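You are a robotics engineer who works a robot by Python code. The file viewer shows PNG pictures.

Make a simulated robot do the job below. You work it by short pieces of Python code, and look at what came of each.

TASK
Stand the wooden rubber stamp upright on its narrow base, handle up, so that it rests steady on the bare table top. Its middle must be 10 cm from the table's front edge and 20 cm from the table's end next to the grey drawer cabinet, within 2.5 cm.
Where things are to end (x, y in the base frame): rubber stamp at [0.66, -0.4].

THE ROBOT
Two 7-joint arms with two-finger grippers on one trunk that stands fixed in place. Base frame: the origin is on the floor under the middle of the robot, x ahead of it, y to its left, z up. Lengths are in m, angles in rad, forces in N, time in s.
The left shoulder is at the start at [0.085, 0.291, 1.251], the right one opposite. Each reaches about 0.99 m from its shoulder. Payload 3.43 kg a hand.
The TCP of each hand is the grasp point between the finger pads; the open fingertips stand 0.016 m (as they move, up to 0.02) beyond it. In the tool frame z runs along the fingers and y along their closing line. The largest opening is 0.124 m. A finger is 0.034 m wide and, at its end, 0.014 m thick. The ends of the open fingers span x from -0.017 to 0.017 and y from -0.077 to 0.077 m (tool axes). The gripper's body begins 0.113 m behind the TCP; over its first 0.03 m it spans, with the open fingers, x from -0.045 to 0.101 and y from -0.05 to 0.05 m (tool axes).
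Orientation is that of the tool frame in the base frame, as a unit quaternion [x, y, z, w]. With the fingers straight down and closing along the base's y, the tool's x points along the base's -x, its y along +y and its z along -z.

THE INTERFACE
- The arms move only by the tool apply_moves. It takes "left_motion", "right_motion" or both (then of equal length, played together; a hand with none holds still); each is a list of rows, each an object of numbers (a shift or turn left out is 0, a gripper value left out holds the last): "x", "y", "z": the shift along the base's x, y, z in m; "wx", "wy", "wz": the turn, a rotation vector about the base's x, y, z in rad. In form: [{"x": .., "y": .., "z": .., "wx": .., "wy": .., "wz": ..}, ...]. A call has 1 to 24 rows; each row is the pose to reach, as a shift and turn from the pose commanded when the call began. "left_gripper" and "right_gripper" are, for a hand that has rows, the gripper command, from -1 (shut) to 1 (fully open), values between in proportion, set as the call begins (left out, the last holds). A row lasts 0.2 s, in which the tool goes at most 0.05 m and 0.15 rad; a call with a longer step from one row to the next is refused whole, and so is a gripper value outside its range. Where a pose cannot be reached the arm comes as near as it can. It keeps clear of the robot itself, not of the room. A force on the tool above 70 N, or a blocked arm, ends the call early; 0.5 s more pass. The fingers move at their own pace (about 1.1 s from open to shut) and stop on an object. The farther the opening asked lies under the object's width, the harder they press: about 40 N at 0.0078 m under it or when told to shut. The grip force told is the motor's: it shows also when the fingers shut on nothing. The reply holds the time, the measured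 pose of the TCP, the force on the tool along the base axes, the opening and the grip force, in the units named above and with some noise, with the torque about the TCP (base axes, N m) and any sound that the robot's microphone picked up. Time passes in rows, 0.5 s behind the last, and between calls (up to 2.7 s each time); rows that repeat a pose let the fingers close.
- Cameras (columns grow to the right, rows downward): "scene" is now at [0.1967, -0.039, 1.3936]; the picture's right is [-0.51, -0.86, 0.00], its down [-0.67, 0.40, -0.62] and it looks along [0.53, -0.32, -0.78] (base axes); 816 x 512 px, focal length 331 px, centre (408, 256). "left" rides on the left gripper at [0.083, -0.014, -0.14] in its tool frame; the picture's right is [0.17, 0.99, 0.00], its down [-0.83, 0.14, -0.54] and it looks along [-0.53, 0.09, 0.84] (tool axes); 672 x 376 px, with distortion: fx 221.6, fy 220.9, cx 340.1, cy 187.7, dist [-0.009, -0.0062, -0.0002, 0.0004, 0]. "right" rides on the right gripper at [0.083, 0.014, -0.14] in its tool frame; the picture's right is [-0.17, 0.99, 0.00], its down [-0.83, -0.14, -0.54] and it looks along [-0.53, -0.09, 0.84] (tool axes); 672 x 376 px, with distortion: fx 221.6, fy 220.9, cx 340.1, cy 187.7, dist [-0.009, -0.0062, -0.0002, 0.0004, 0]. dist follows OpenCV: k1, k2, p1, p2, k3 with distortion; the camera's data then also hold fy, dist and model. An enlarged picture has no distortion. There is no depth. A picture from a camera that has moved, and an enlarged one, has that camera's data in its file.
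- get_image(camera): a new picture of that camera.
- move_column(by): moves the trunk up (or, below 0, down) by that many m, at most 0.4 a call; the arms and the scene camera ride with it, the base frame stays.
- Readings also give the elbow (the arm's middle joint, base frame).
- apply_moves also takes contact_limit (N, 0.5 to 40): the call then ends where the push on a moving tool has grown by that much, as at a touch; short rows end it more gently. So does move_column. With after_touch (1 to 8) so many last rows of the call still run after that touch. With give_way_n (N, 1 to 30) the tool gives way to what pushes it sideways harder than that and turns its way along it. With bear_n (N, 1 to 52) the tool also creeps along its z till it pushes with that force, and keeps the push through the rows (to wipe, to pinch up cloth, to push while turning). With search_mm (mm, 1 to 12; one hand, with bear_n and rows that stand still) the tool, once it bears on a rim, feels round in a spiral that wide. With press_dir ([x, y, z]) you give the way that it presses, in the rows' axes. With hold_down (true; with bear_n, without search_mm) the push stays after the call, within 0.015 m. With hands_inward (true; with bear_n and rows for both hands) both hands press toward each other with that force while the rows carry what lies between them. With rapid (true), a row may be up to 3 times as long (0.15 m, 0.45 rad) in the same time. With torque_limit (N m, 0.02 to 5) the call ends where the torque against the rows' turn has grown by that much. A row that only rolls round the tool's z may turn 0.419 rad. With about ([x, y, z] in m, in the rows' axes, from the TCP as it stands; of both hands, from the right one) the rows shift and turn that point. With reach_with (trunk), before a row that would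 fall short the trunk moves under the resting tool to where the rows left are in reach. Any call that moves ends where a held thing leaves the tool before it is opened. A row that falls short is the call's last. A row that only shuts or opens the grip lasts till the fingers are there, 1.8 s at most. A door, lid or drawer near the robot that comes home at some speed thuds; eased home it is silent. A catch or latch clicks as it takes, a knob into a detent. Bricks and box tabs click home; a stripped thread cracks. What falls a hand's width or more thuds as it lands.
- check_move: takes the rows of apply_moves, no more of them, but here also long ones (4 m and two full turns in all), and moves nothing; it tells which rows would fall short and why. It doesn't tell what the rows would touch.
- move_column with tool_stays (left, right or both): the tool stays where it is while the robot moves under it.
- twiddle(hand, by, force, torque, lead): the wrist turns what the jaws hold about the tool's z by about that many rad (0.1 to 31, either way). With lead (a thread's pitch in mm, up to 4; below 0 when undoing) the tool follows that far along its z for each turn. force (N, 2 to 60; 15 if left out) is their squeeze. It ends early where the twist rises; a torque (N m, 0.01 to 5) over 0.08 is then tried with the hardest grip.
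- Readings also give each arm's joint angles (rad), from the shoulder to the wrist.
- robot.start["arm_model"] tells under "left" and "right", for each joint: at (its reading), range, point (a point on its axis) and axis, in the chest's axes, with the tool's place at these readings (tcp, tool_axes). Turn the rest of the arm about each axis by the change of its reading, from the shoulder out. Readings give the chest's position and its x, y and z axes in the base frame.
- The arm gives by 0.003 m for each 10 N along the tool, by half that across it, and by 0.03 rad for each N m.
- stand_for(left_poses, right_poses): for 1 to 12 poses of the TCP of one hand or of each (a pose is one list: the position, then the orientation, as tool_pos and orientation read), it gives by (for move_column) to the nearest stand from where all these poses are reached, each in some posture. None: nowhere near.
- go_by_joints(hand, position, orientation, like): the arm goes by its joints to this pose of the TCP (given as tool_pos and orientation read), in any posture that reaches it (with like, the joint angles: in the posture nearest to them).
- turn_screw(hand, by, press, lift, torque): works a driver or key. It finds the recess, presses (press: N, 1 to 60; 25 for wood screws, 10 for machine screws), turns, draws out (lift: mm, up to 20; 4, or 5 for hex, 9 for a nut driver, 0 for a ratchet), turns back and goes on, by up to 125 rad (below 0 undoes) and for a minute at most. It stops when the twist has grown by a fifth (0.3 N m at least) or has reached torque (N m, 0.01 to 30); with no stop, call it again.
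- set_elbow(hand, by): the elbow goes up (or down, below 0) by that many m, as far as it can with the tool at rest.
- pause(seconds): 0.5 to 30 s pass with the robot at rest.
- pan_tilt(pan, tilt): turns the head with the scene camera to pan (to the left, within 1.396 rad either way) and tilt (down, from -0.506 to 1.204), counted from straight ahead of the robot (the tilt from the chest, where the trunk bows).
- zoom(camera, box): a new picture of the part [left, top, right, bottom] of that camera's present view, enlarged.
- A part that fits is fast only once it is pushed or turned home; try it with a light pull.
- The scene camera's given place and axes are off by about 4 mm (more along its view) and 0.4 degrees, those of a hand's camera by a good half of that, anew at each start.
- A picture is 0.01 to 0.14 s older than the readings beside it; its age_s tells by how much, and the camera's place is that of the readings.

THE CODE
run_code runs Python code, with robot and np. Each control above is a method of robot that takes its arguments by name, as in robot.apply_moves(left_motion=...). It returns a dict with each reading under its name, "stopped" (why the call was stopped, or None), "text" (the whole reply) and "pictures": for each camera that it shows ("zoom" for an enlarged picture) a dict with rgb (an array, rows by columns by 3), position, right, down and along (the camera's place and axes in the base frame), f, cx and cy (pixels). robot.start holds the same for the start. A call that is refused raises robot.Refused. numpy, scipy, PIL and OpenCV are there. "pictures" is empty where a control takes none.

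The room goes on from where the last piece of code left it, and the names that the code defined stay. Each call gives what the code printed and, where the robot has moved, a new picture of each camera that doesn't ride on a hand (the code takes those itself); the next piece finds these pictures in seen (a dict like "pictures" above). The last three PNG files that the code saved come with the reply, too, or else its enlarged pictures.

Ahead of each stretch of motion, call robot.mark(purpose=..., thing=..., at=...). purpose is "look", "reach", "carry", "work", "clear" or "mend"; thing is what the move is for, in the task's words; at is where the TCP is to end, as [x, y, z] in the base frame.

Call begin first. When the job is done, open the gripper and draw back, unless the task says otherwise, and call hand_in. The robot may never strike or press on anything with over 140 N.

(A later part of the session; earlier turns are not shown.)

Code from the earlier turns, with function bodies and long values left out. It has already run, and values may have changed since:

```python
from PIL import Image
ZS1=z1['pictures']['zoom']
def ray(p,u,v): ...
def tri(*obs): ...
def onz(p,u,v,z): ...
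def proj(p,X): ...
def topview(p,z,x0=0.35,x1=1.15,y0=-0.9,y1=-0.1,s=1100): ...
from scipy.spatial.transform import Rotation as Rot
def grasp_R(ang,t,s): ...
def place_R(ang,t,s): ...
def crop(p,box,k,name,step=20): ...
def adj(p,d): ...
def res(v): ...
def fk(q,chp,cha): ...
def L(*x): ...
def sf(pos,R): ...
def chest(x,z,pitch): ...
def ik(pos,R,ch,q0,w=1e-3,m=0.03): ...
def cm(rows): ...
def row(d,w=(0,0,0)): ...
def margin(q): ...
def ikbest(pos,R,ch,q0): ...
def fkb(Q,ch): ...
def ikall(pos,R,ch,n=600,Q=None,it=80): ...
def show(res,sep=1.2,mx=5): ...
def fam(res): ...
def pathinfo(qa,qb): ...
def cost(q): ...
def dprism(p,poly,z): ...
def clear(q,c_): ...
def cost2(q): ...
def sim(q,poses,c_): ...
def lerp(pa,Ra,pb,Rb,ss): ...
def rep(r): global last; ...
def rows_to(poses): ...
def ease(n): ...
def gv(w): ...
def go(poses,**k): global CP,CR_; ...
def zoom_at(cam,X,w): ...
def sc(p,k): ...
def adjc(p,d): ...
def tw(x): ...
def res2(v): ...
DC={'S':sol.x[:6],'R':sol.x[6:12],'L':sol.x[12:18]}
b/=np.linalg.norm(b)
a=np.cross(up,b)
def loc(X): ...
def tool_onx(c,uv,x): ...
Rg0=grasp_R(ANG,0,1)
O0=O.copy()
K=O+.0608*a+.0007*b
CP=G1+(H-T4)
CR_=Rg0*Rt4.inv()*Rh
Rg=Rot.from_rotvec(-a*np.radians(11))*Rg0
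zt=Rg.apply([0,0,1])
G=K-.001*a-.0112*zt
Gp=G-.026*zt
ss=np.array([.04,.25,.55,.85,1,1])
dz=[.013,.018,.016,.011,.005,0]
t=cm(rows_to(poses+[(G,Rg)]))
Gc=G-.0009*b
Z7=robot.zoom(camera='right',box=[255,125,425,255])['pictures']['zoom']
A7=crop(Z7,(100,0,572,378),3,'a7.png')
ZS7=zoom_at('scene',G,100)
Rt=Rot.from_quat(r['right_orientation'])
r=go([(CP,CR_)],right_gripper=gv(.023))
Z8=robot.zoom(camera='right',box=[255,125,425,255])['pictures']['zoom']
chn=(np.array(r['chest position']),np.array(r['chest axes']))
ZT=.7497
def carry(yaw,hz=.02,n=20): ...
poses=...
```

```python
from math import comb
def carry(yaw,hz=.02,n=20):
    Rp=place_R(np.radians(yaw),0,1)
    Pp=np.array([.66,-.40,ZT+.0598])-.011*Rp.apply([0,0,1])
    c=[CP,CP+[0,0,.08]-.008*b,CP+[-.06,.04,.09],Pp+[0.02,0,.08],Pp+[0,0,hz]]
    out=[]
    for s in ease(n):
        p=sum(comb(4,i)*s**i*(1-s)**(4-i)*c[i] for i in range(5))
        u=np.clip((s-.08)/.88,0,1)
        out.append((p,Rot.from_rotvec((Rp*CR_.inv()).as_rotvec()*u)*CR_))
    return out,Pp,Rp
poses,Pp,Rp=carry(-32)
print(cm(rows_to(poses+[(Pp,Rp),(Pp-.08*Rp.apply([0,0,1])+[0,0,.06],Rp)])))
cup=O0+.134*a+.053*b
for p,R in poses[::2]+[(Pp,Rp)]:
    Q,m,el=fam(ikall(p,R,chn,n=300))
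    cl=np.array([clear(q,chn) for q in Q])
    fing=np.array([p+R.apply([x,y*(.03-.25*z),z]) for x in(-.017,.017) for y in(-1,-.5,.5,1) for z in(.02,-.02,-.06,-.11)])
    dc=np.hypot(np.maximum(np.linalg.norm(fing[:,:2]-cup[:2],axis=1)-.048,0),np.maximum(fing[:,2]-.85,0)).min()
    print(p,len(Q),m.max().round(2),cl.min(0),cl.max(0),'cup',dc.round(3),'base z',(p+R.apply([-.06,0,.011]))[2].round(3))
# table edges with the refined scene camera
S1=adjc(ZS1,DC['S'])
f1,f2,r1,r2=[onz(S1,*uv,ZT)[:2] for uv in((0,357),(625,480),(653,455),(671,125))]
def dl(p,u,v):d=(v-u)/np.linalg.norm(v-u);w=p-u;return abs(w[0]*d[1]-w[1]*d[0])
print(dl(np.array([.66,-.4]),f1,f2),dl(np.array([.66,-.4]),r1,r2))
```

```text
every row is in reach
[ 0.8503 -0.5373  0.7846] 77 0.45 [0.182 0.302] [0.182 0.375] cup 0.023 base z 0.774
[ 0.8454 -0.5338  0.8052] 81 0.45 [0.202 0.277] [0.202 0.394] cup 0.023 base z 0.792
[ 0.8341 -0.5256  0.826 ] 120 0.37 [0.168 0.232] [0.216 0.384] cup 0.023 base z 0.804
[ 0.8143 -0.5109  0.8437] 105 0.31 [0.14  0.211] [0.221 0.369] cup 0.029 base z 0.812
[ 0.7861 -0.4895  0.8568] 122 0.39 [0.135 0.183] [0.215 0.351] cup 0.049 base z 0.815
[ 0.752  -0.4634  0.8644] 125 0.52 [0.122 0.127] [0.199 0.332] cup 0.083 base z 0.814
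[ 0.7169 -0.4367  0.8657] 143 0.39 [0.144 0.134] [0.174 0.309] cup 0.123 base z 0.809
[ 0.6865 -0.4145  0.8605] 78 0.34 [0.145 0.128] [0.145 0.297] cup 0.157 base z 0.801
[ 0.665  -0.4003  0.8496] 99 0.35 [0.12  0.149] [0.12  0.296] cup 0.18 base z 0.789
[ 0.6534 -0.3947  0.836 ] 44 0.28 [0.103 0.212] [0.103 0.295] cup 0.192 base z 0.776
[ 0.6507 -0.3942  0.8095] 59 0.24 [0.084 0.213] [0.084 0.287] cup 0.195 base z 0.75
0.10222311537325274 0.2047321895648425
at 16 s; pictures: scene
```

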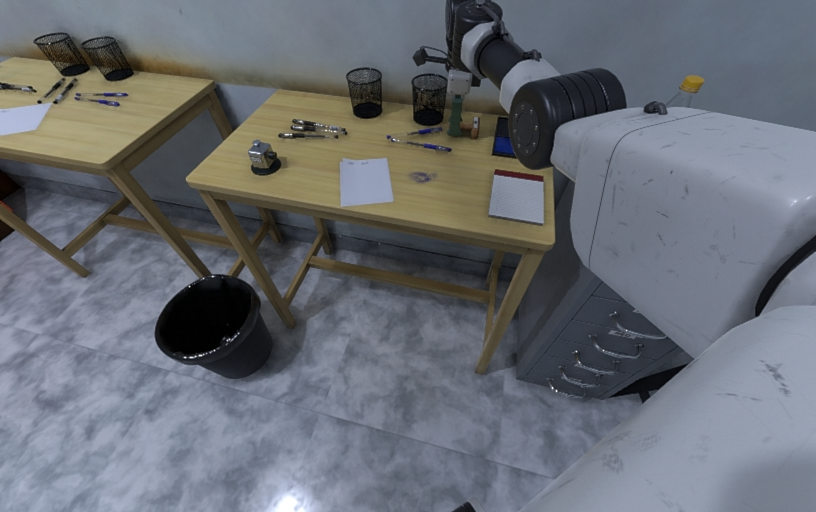

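```python
off=np.array([-.002,-.0005,0]);Pp=Pp+off
poses=[(p+off*s,R) for (p,R),s in zip(poses,ease(20))]
robot.mark(purpose='carry',thing='rubber stamp',at=L(poses[-1][0]))
r=go(poses);st9=r
Z9=robot.zoom(camera='right',box=[255,125,425,255])['pictures']['zoom'];A9=crop(Z9,(100,0,572,378),3,'a9.png')
ZS9=zoom_at('scene',Pp-[0,0,.01],150);B9=crop(ZS9,(0,0,816,512),2,'b9.png')
L9=robot.get_image(camera='left')['pictures']['left'];Image.fromarray(L9['rgb']).resize((1344,752),Image.LANCZOS).save('L9.png')
print(CP,(Rot.from_quat(r['right_orientation'])*Rp.inv()).as_rotvec(),proj(L9,Pp))
```

```text
{'stopped': None, 'time_s': 20.6, 'left_tool_pos': [0.3996, 0.3703, 1.0749], 'right_tool_pos': [0.649, -0.3953, 0.8301], 'right_orientation': [0.68, -0.194, 0.679, 0.195], 'right_force': [-0.8, -0.8, -0.4], 'right_wrist_torque': [0.04, 0.04, 0.02], 'right_gripper_width': 0.0313, 'right_finger_force': 30.9, 'right_joint angles': [0.611, -0.173, -0.103, 2.119, 0.674, -0.295, 2.69], 'right_elbow': [0.1256, -0.2198, 0.703], "right joints allow a turn about the tool's z of": [0.175, -5.76], 'chest position': [0.1005, -0.0011, 1.0999]}
["right joints allow a turn about the tool's z of: [0.175, -5.76]", 'trunk travel left (down, up): [-0.237, 0.354]', 'chest axes: [[0.7816, 0.0, -0.6238], [0.0, 1.0, 0.0], [0.6238, 0.0, 0.7816]]', 'head pan, tilt: [-0.538, 0.901]']
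[ 0.6487 -0.3947  0.8295] [-0.001   0.0018  0.0009] [-55.6019 164.6586]
at 21 s; pictures: scene, a9.png, b9.png, L9.png
```

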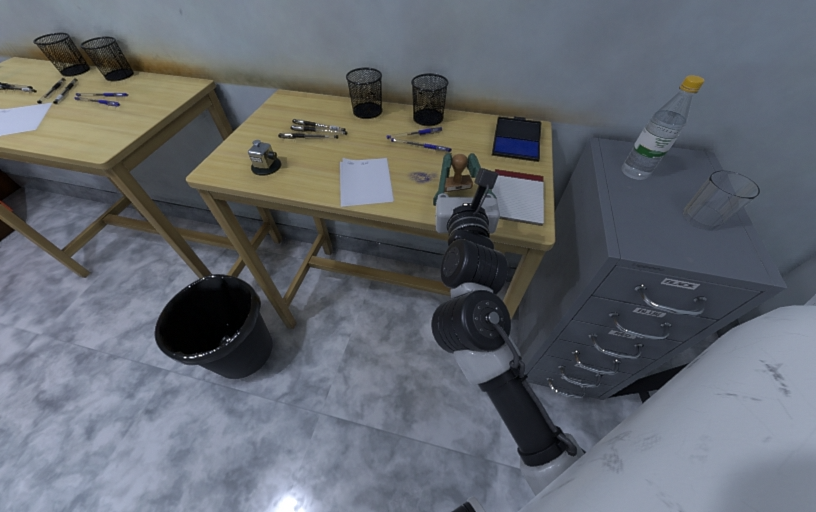

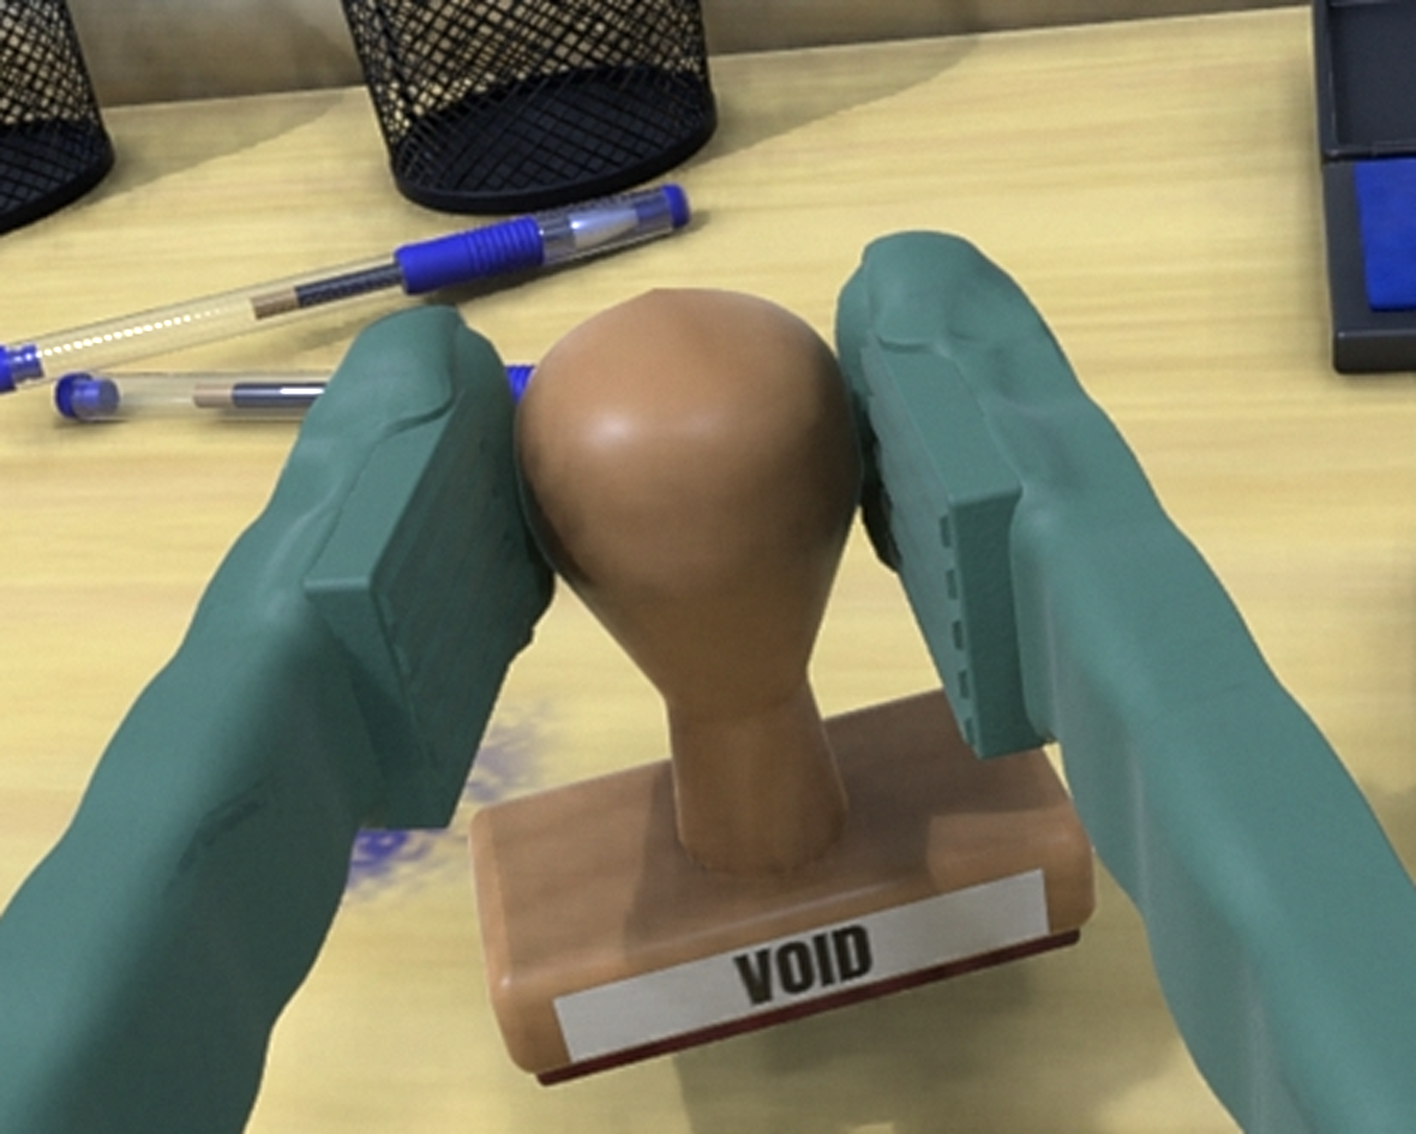

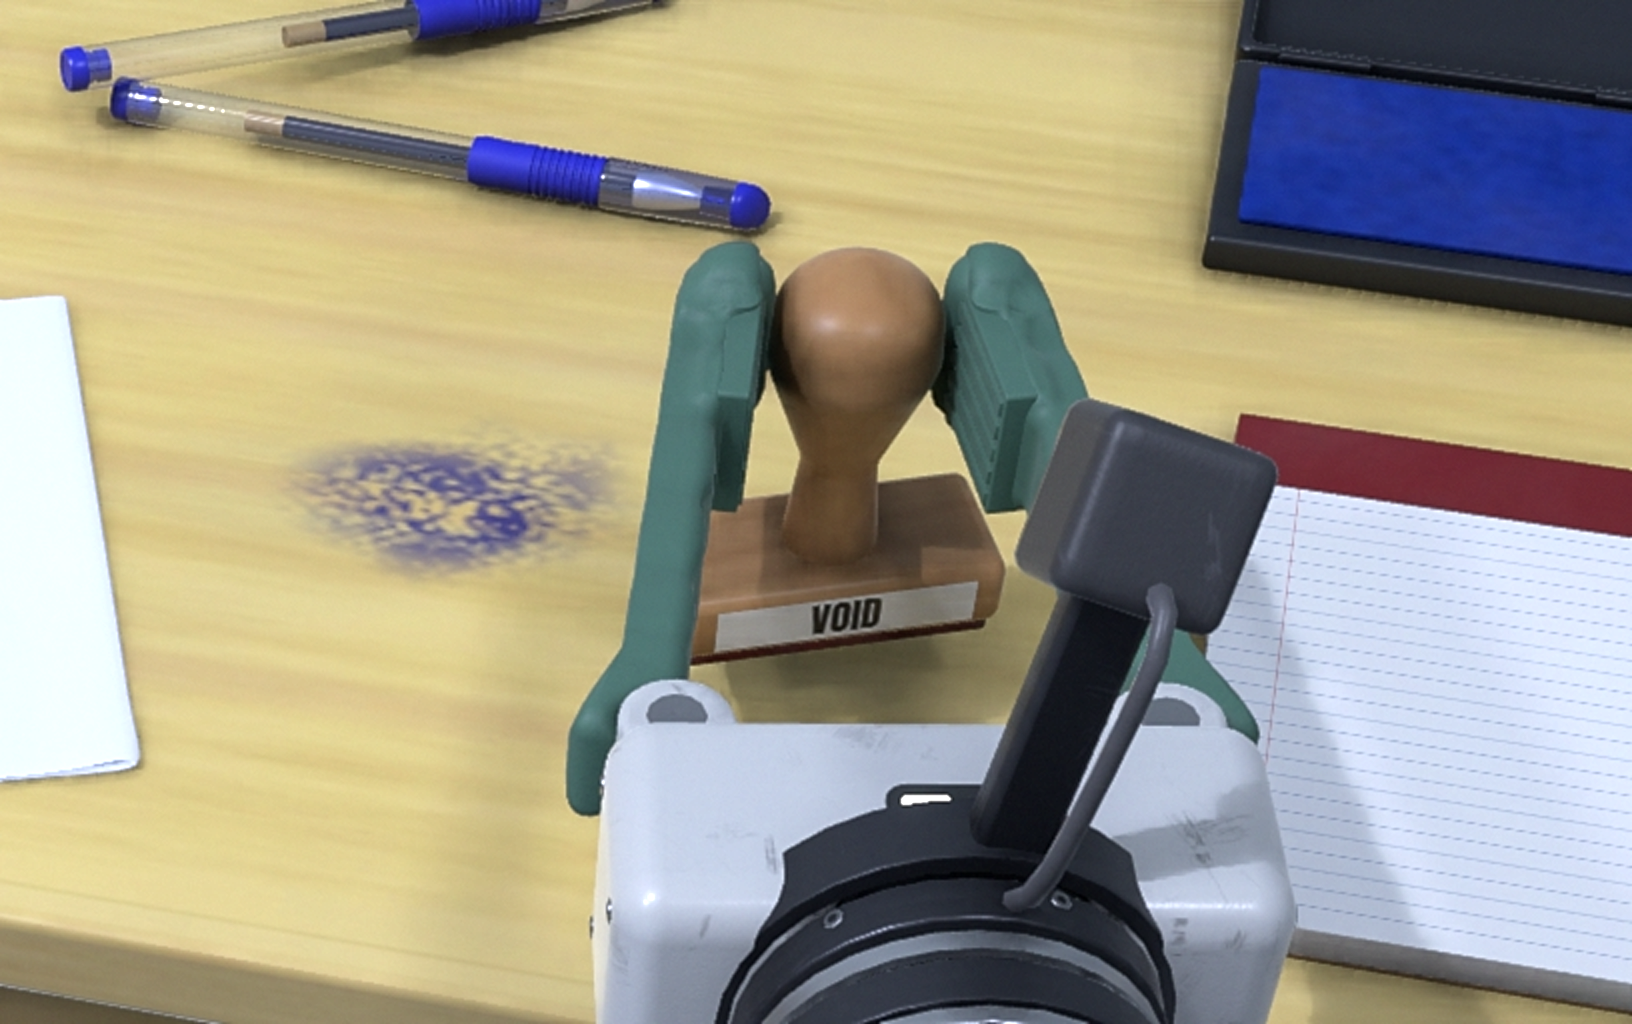

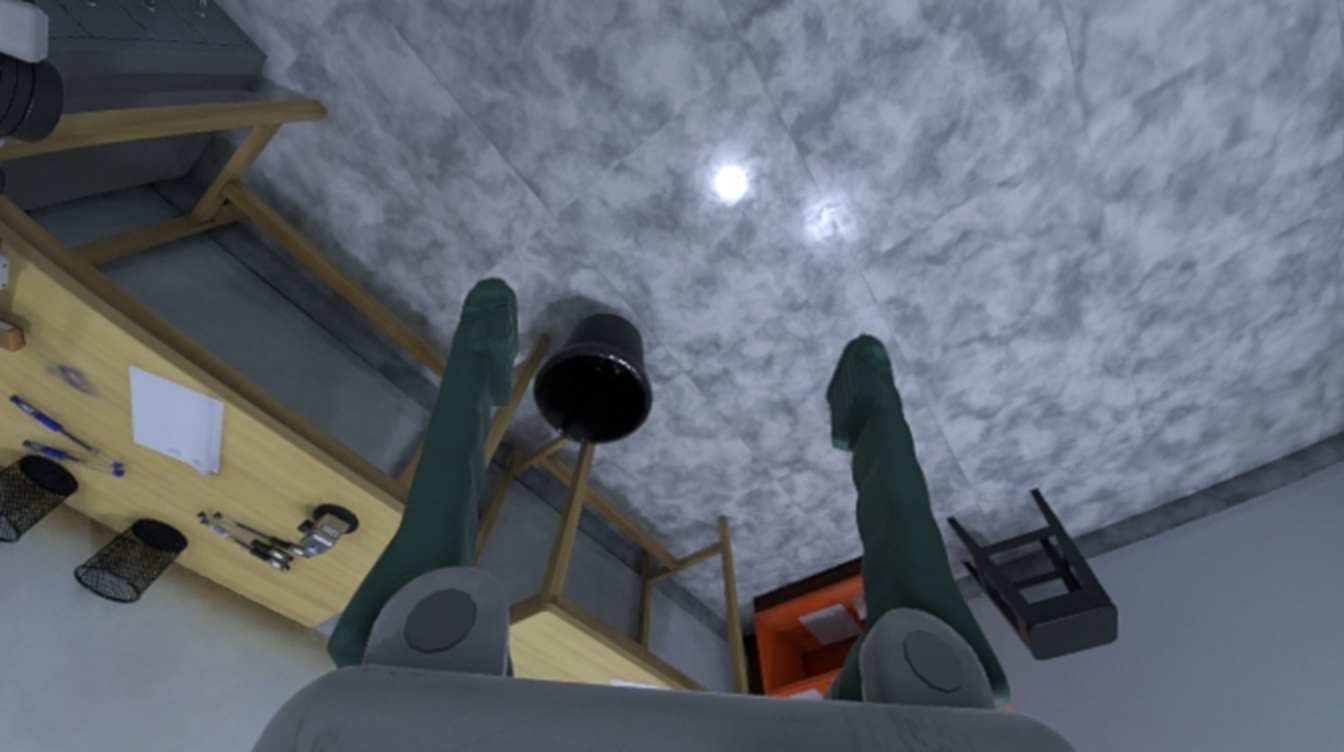

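```python
zs=[.825,.820,.816,.813,.8115,.8103,.8093,.8083,.8073,.8063]
robot.mark(purpose='carry',thing='rubber stamp',at=L(Pp))
r=go([(np.r_[Pp[:2],z],Rp) for z in zs],contact_limit=3);st10=r
Z10=robot.zoom(camera='right',box=[255,125,425,255])['pictures']['zoom'];A10=crop(Z10,(100,0,572,378),3,'a10.png')
ZS10=zoom_at('scene',Pp-[0,0,.01],150);B10=crop(ZS10,(0,0,816,512),2,'b10.png')
```

```text
{'stopped': "stopped in row 8 (right hand): the force on the tool changed by as much as was asked; the commanded pose now lies on the row's line, as far along as the tool got", 'time_s': 22.7, 'left_tool_pos': [0.3996, 0.3704, 1.0749], 'right_tool_pos': [0.6484, -0.3968, 0.811], 'right_orientation': [0.681, -0.195, 0.678, 0.195], 'right_force': [0.1, -0.4, 0.5], 'right_wrist_torque': [0.01, -0.05, 0.03], 'right_gripper_width': 0.0313, 'right_finger_force': 31.4, 'right_joint angles': [0.588, -0.166, -0.096, 2.079, 0.656, -0.253, 2.737], 'right_elbow': [0.1157, -0.2231, 0.707], "right joints allow a turn about the tool's z of": [0.175, -5.934], 'chest position': [0.1005, -0.0011, 1.0999]}
["right joints allow a turn about the tool's z of: [0.175, -5.934]", 'trunk travel left (down, up): [-0.237, 0.353]', 'chest axes: [[0.7816, 0.0, -0.6238], [0.0, 1.0, 0.0], [0.6238, 0.0, 0.7816]]', 'head pan, tilt: [-0.538, 0.901]', "stopped in row 8 (right hand): the force on the tool changed by as much as was asked; the commanded pose now lies on the row's line, as far along as the tool got"]
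at 23 s; pictures: scene, a10.png, b10.png
```

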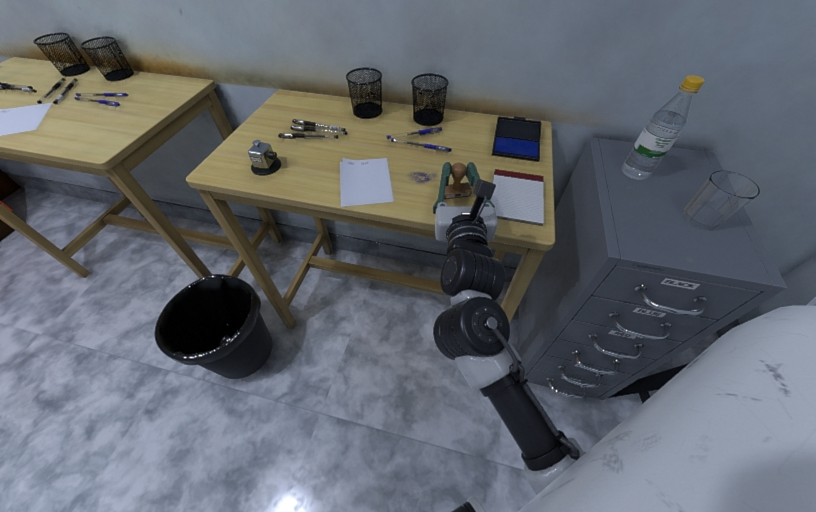

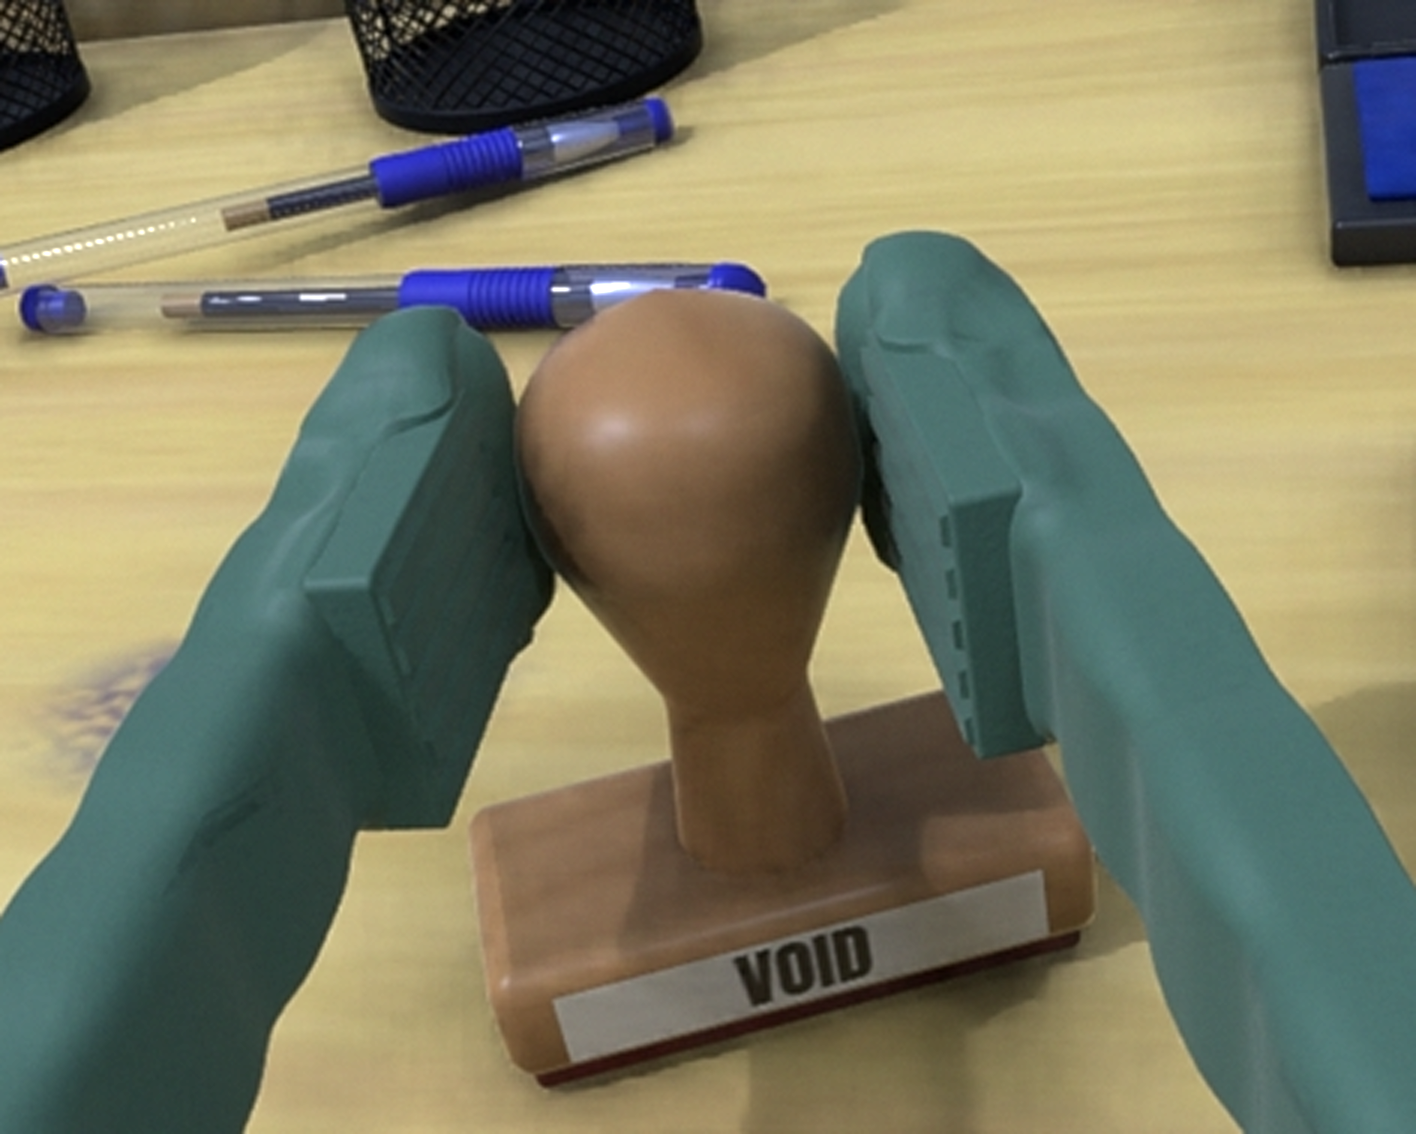

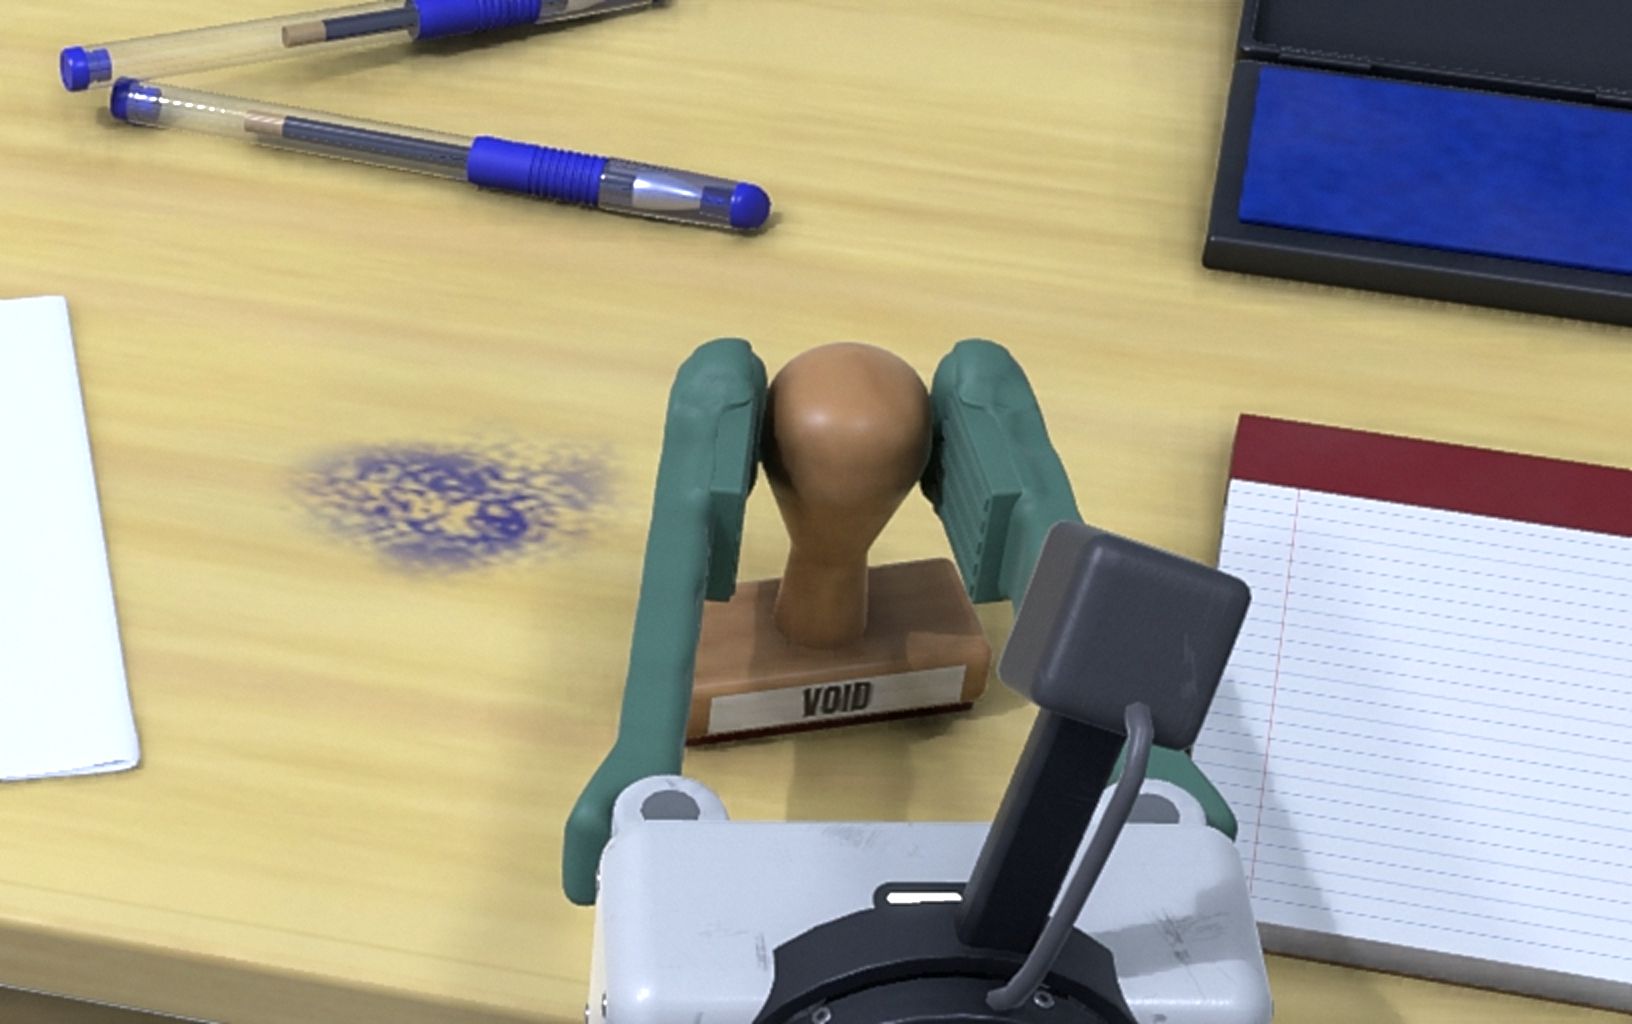

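```python
CP=np.r_[Pp[:2],.811];CR_=Rp;zp=Rp.apply([0,0,1])
poses=[(CP-d*zp+[0,0,h],Rp) for d,h in((0,0),(0,0),(.006,.003),(.02,.014),(.038,.036),(.053,.068),(.063,.10),(.068,.124),(.07,.135))]
t=cm(rows_to(poses));print(t)
if t.startswith('every'):
    robot.mark(purpose='clear',thing='rubber stamp',at=L(poses[-1][0]))
    r=go(poses,right_gripper=gv(.085));st11=r
    ZS11=zoom_at('scene',[.66,-.4,.78],200);B11=crop(ZS11,(0,0,816,512),2,'b11.png')
    Z11=zoom_at('right',[.66,-.4,.78],220);A11=crop(Z11,(0,0,672,378),2,'a11.png')
    R11=robot.get_image(camera='right')['pictures']['right'];Image.fromarray(R11['rgb']).resize((1344,752),Image.LANCZOS).save('R11.png')
```

```text
every row is in reach
{'stopped': None, 'time_s': 25.6, 'left_tool_pos': [0.3997, 0.3704, 1.0749], 'right_tool_pos': [0.5899, -0.3589, 0.9461], 'right_orientation': [0.68, -0.194, 0.68, 0.195], 'right_force': [-0.1, -0.2, 0.3], 'right_wrist_torque': [0.0, 0.0, -0.04], 'right_gripper_width': 0.0848, 'right_finger_force': 0.1, 'right_joint angles': [0.712, -0.206, -0.391, 2.47, 1.087, -0.421, 2.176], 'right_elbow': [0.1618, -0.1982, 0.7157], "right joints allow a turn about the tool's z of": [0.698, -1.571], 'chest position': [0.1006, -0.0011, 1.0998]}
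["right joints allow a turn about the tool's z of: [0.698, -1.571]", 'trunk travel left (down, up): [-0.237, 0.353]', 'chest axes: [[0.7815, 0.0, -0.624], [0.0, 1.0, 0.0], [0.624, 0.0, 0.7815]]', 'head pan, tilt: [-0.538, 0.901]']
at 26 s; pictures: scene, b11.png, a11.png, R11.png
```

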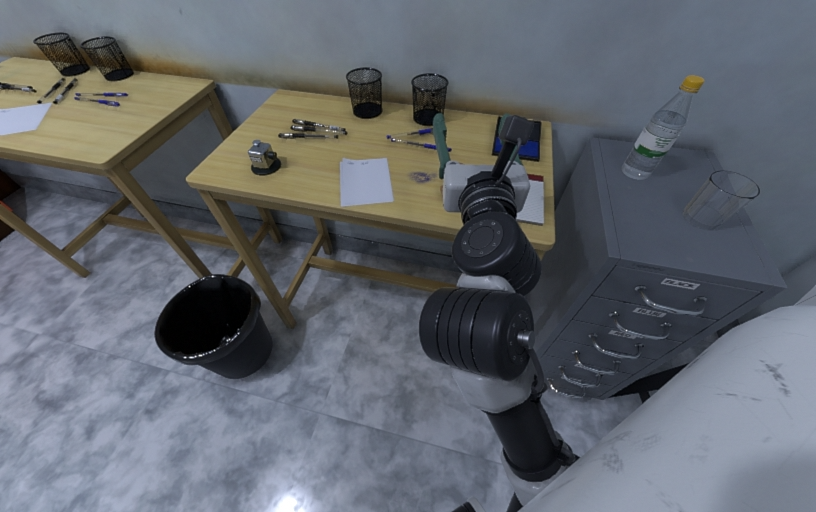

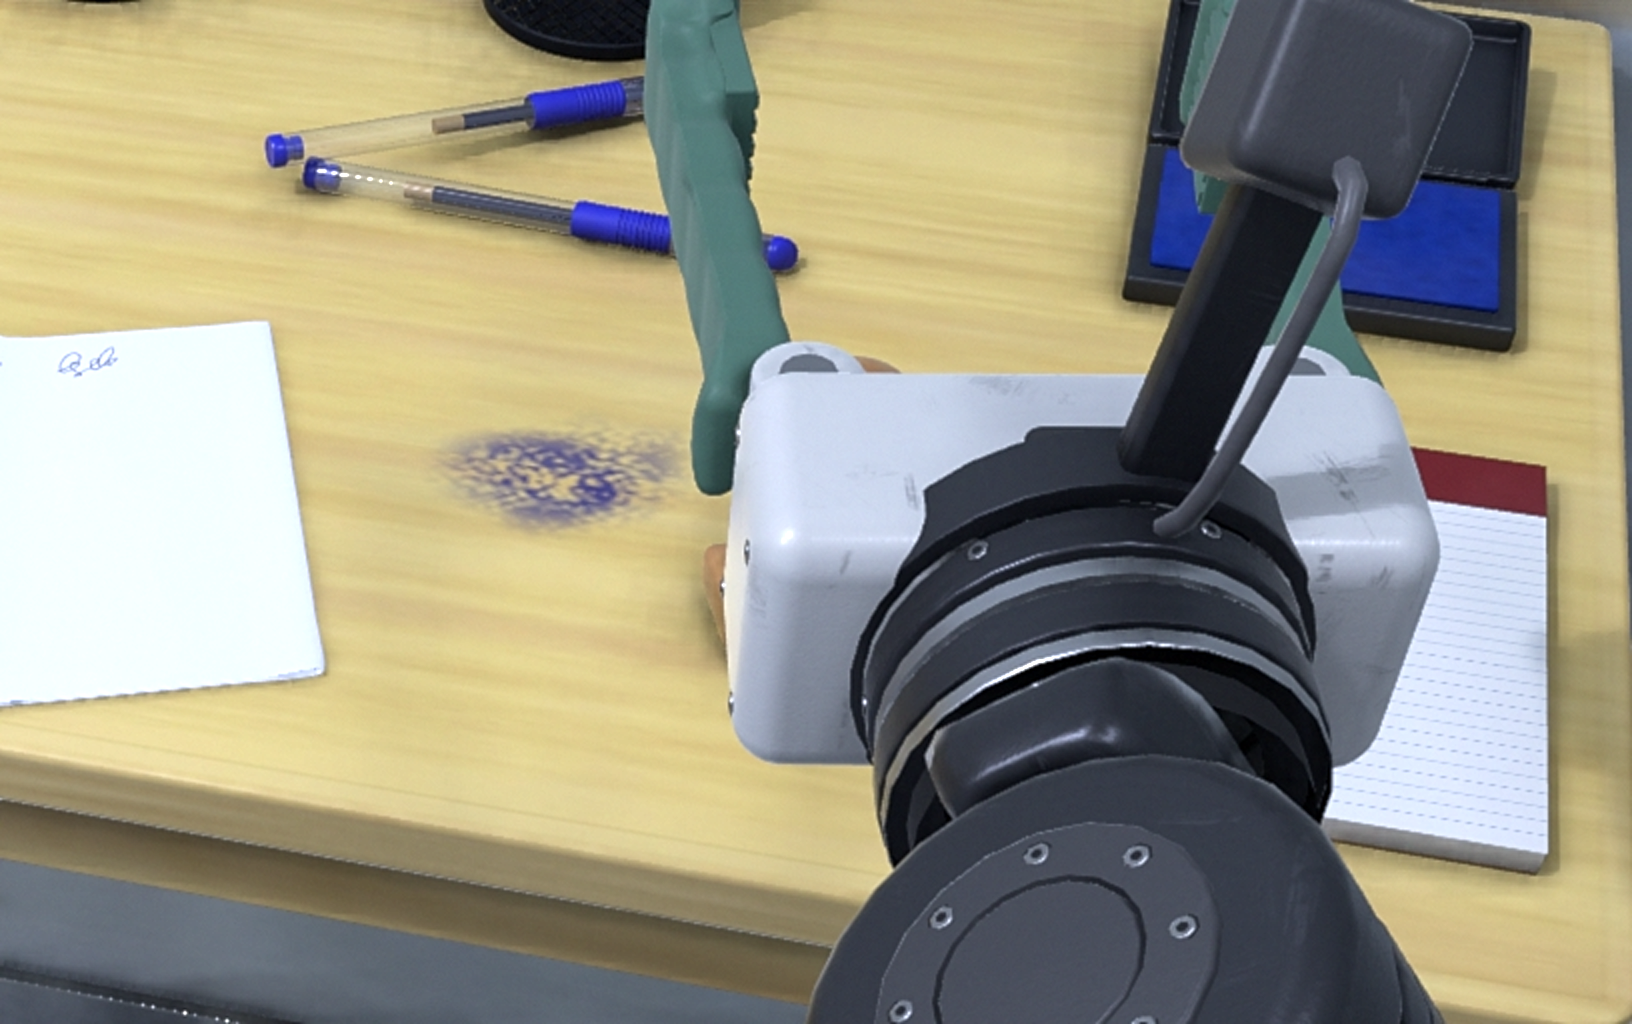

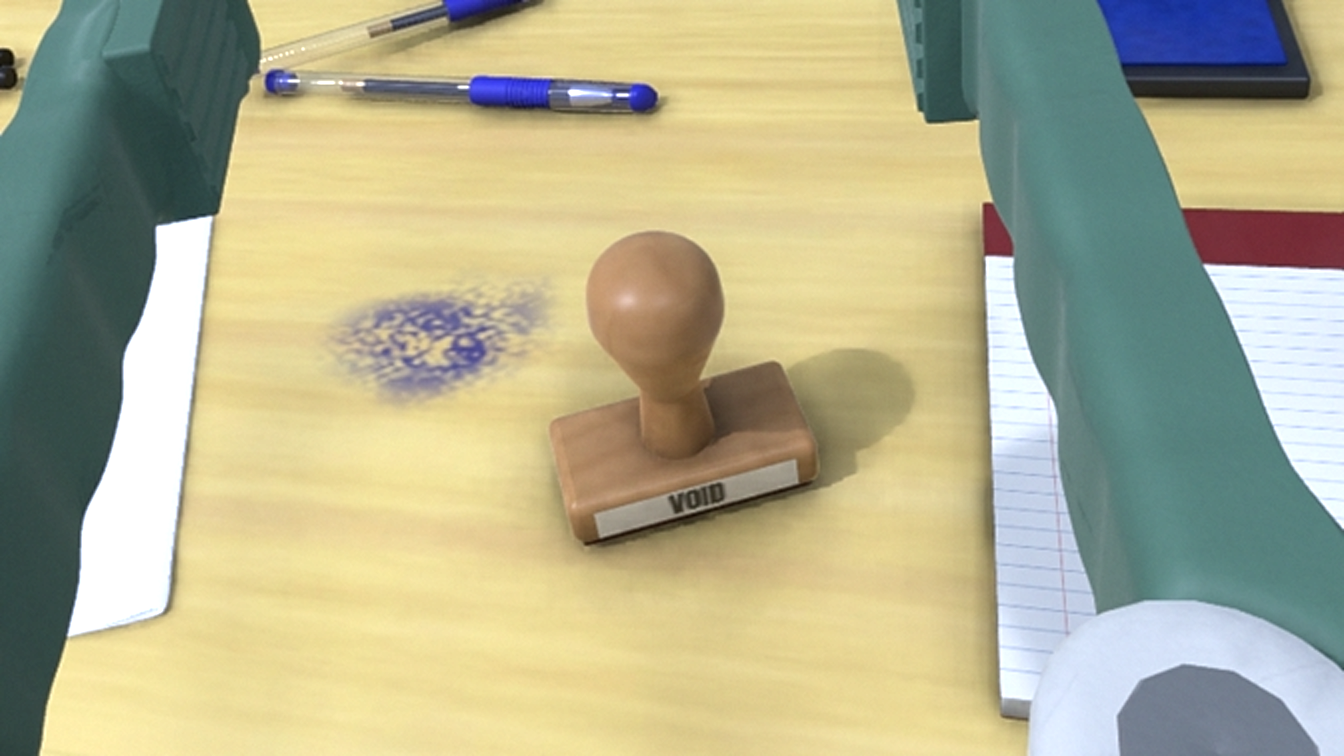

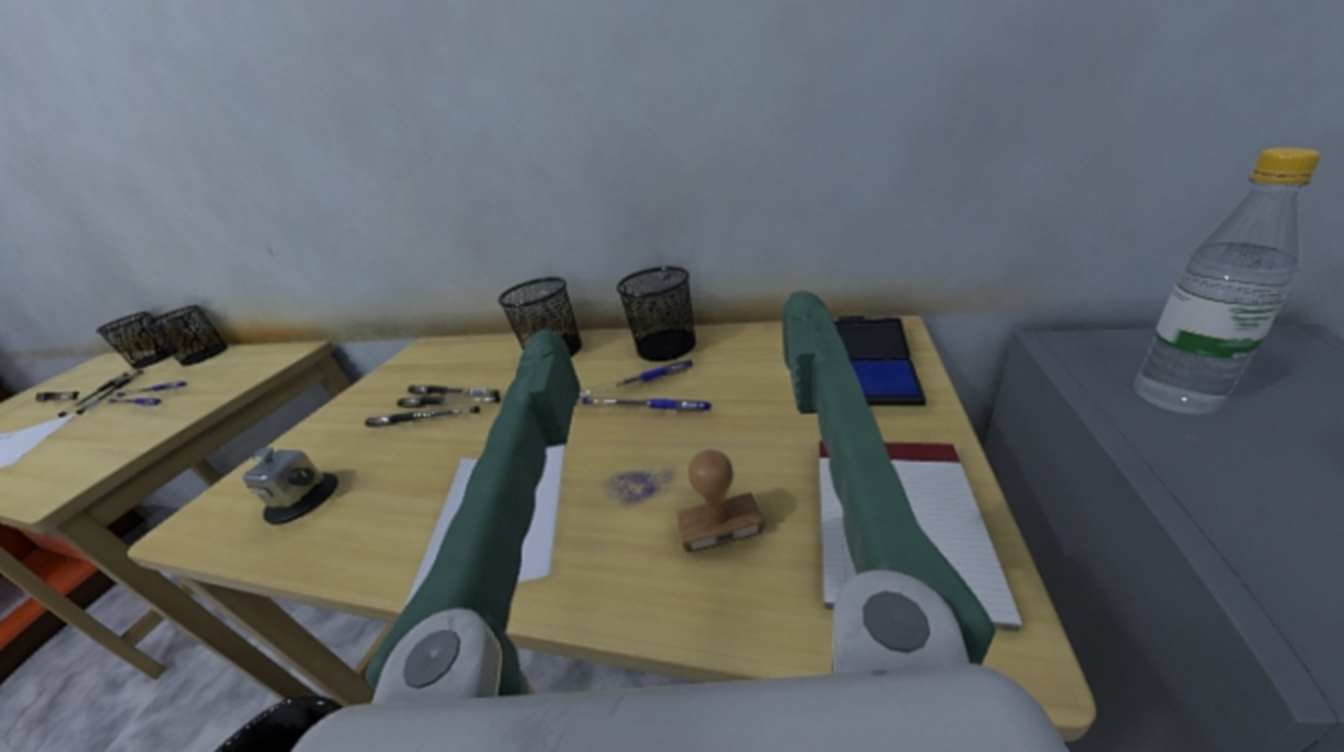

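```python
c=adjc(A11,DC['R']);cw=adjc(R11,DC['R']);ZT=.7505
cs=np.array([onz(c,*uv,ZT+.016) for uv in((552,422),(780,362),(815,440),(574,509))]);m=cs.mean(0)[:2]
print('base',m,'knob',onz(c,655,298,ZT+.061))
f1,f2,r1,r2=[onz(cw,u/2,v/2,ZT)[:2] for u,v in((140,558),(830,679),(922,318),(1090,700))]
print('front',dl(m,f1,f2),'end',dl(m,r1,r2))
```

```text
base [ 0.6554 -0.4007] knob [ 0.656  -0.4007  0.8115]
front 0.0922837894065518 end 0.1985921524077215
at 26 s; pictures: none, as the robot has not moved
```

Request:
hand_in()

```text
Handed in.
```

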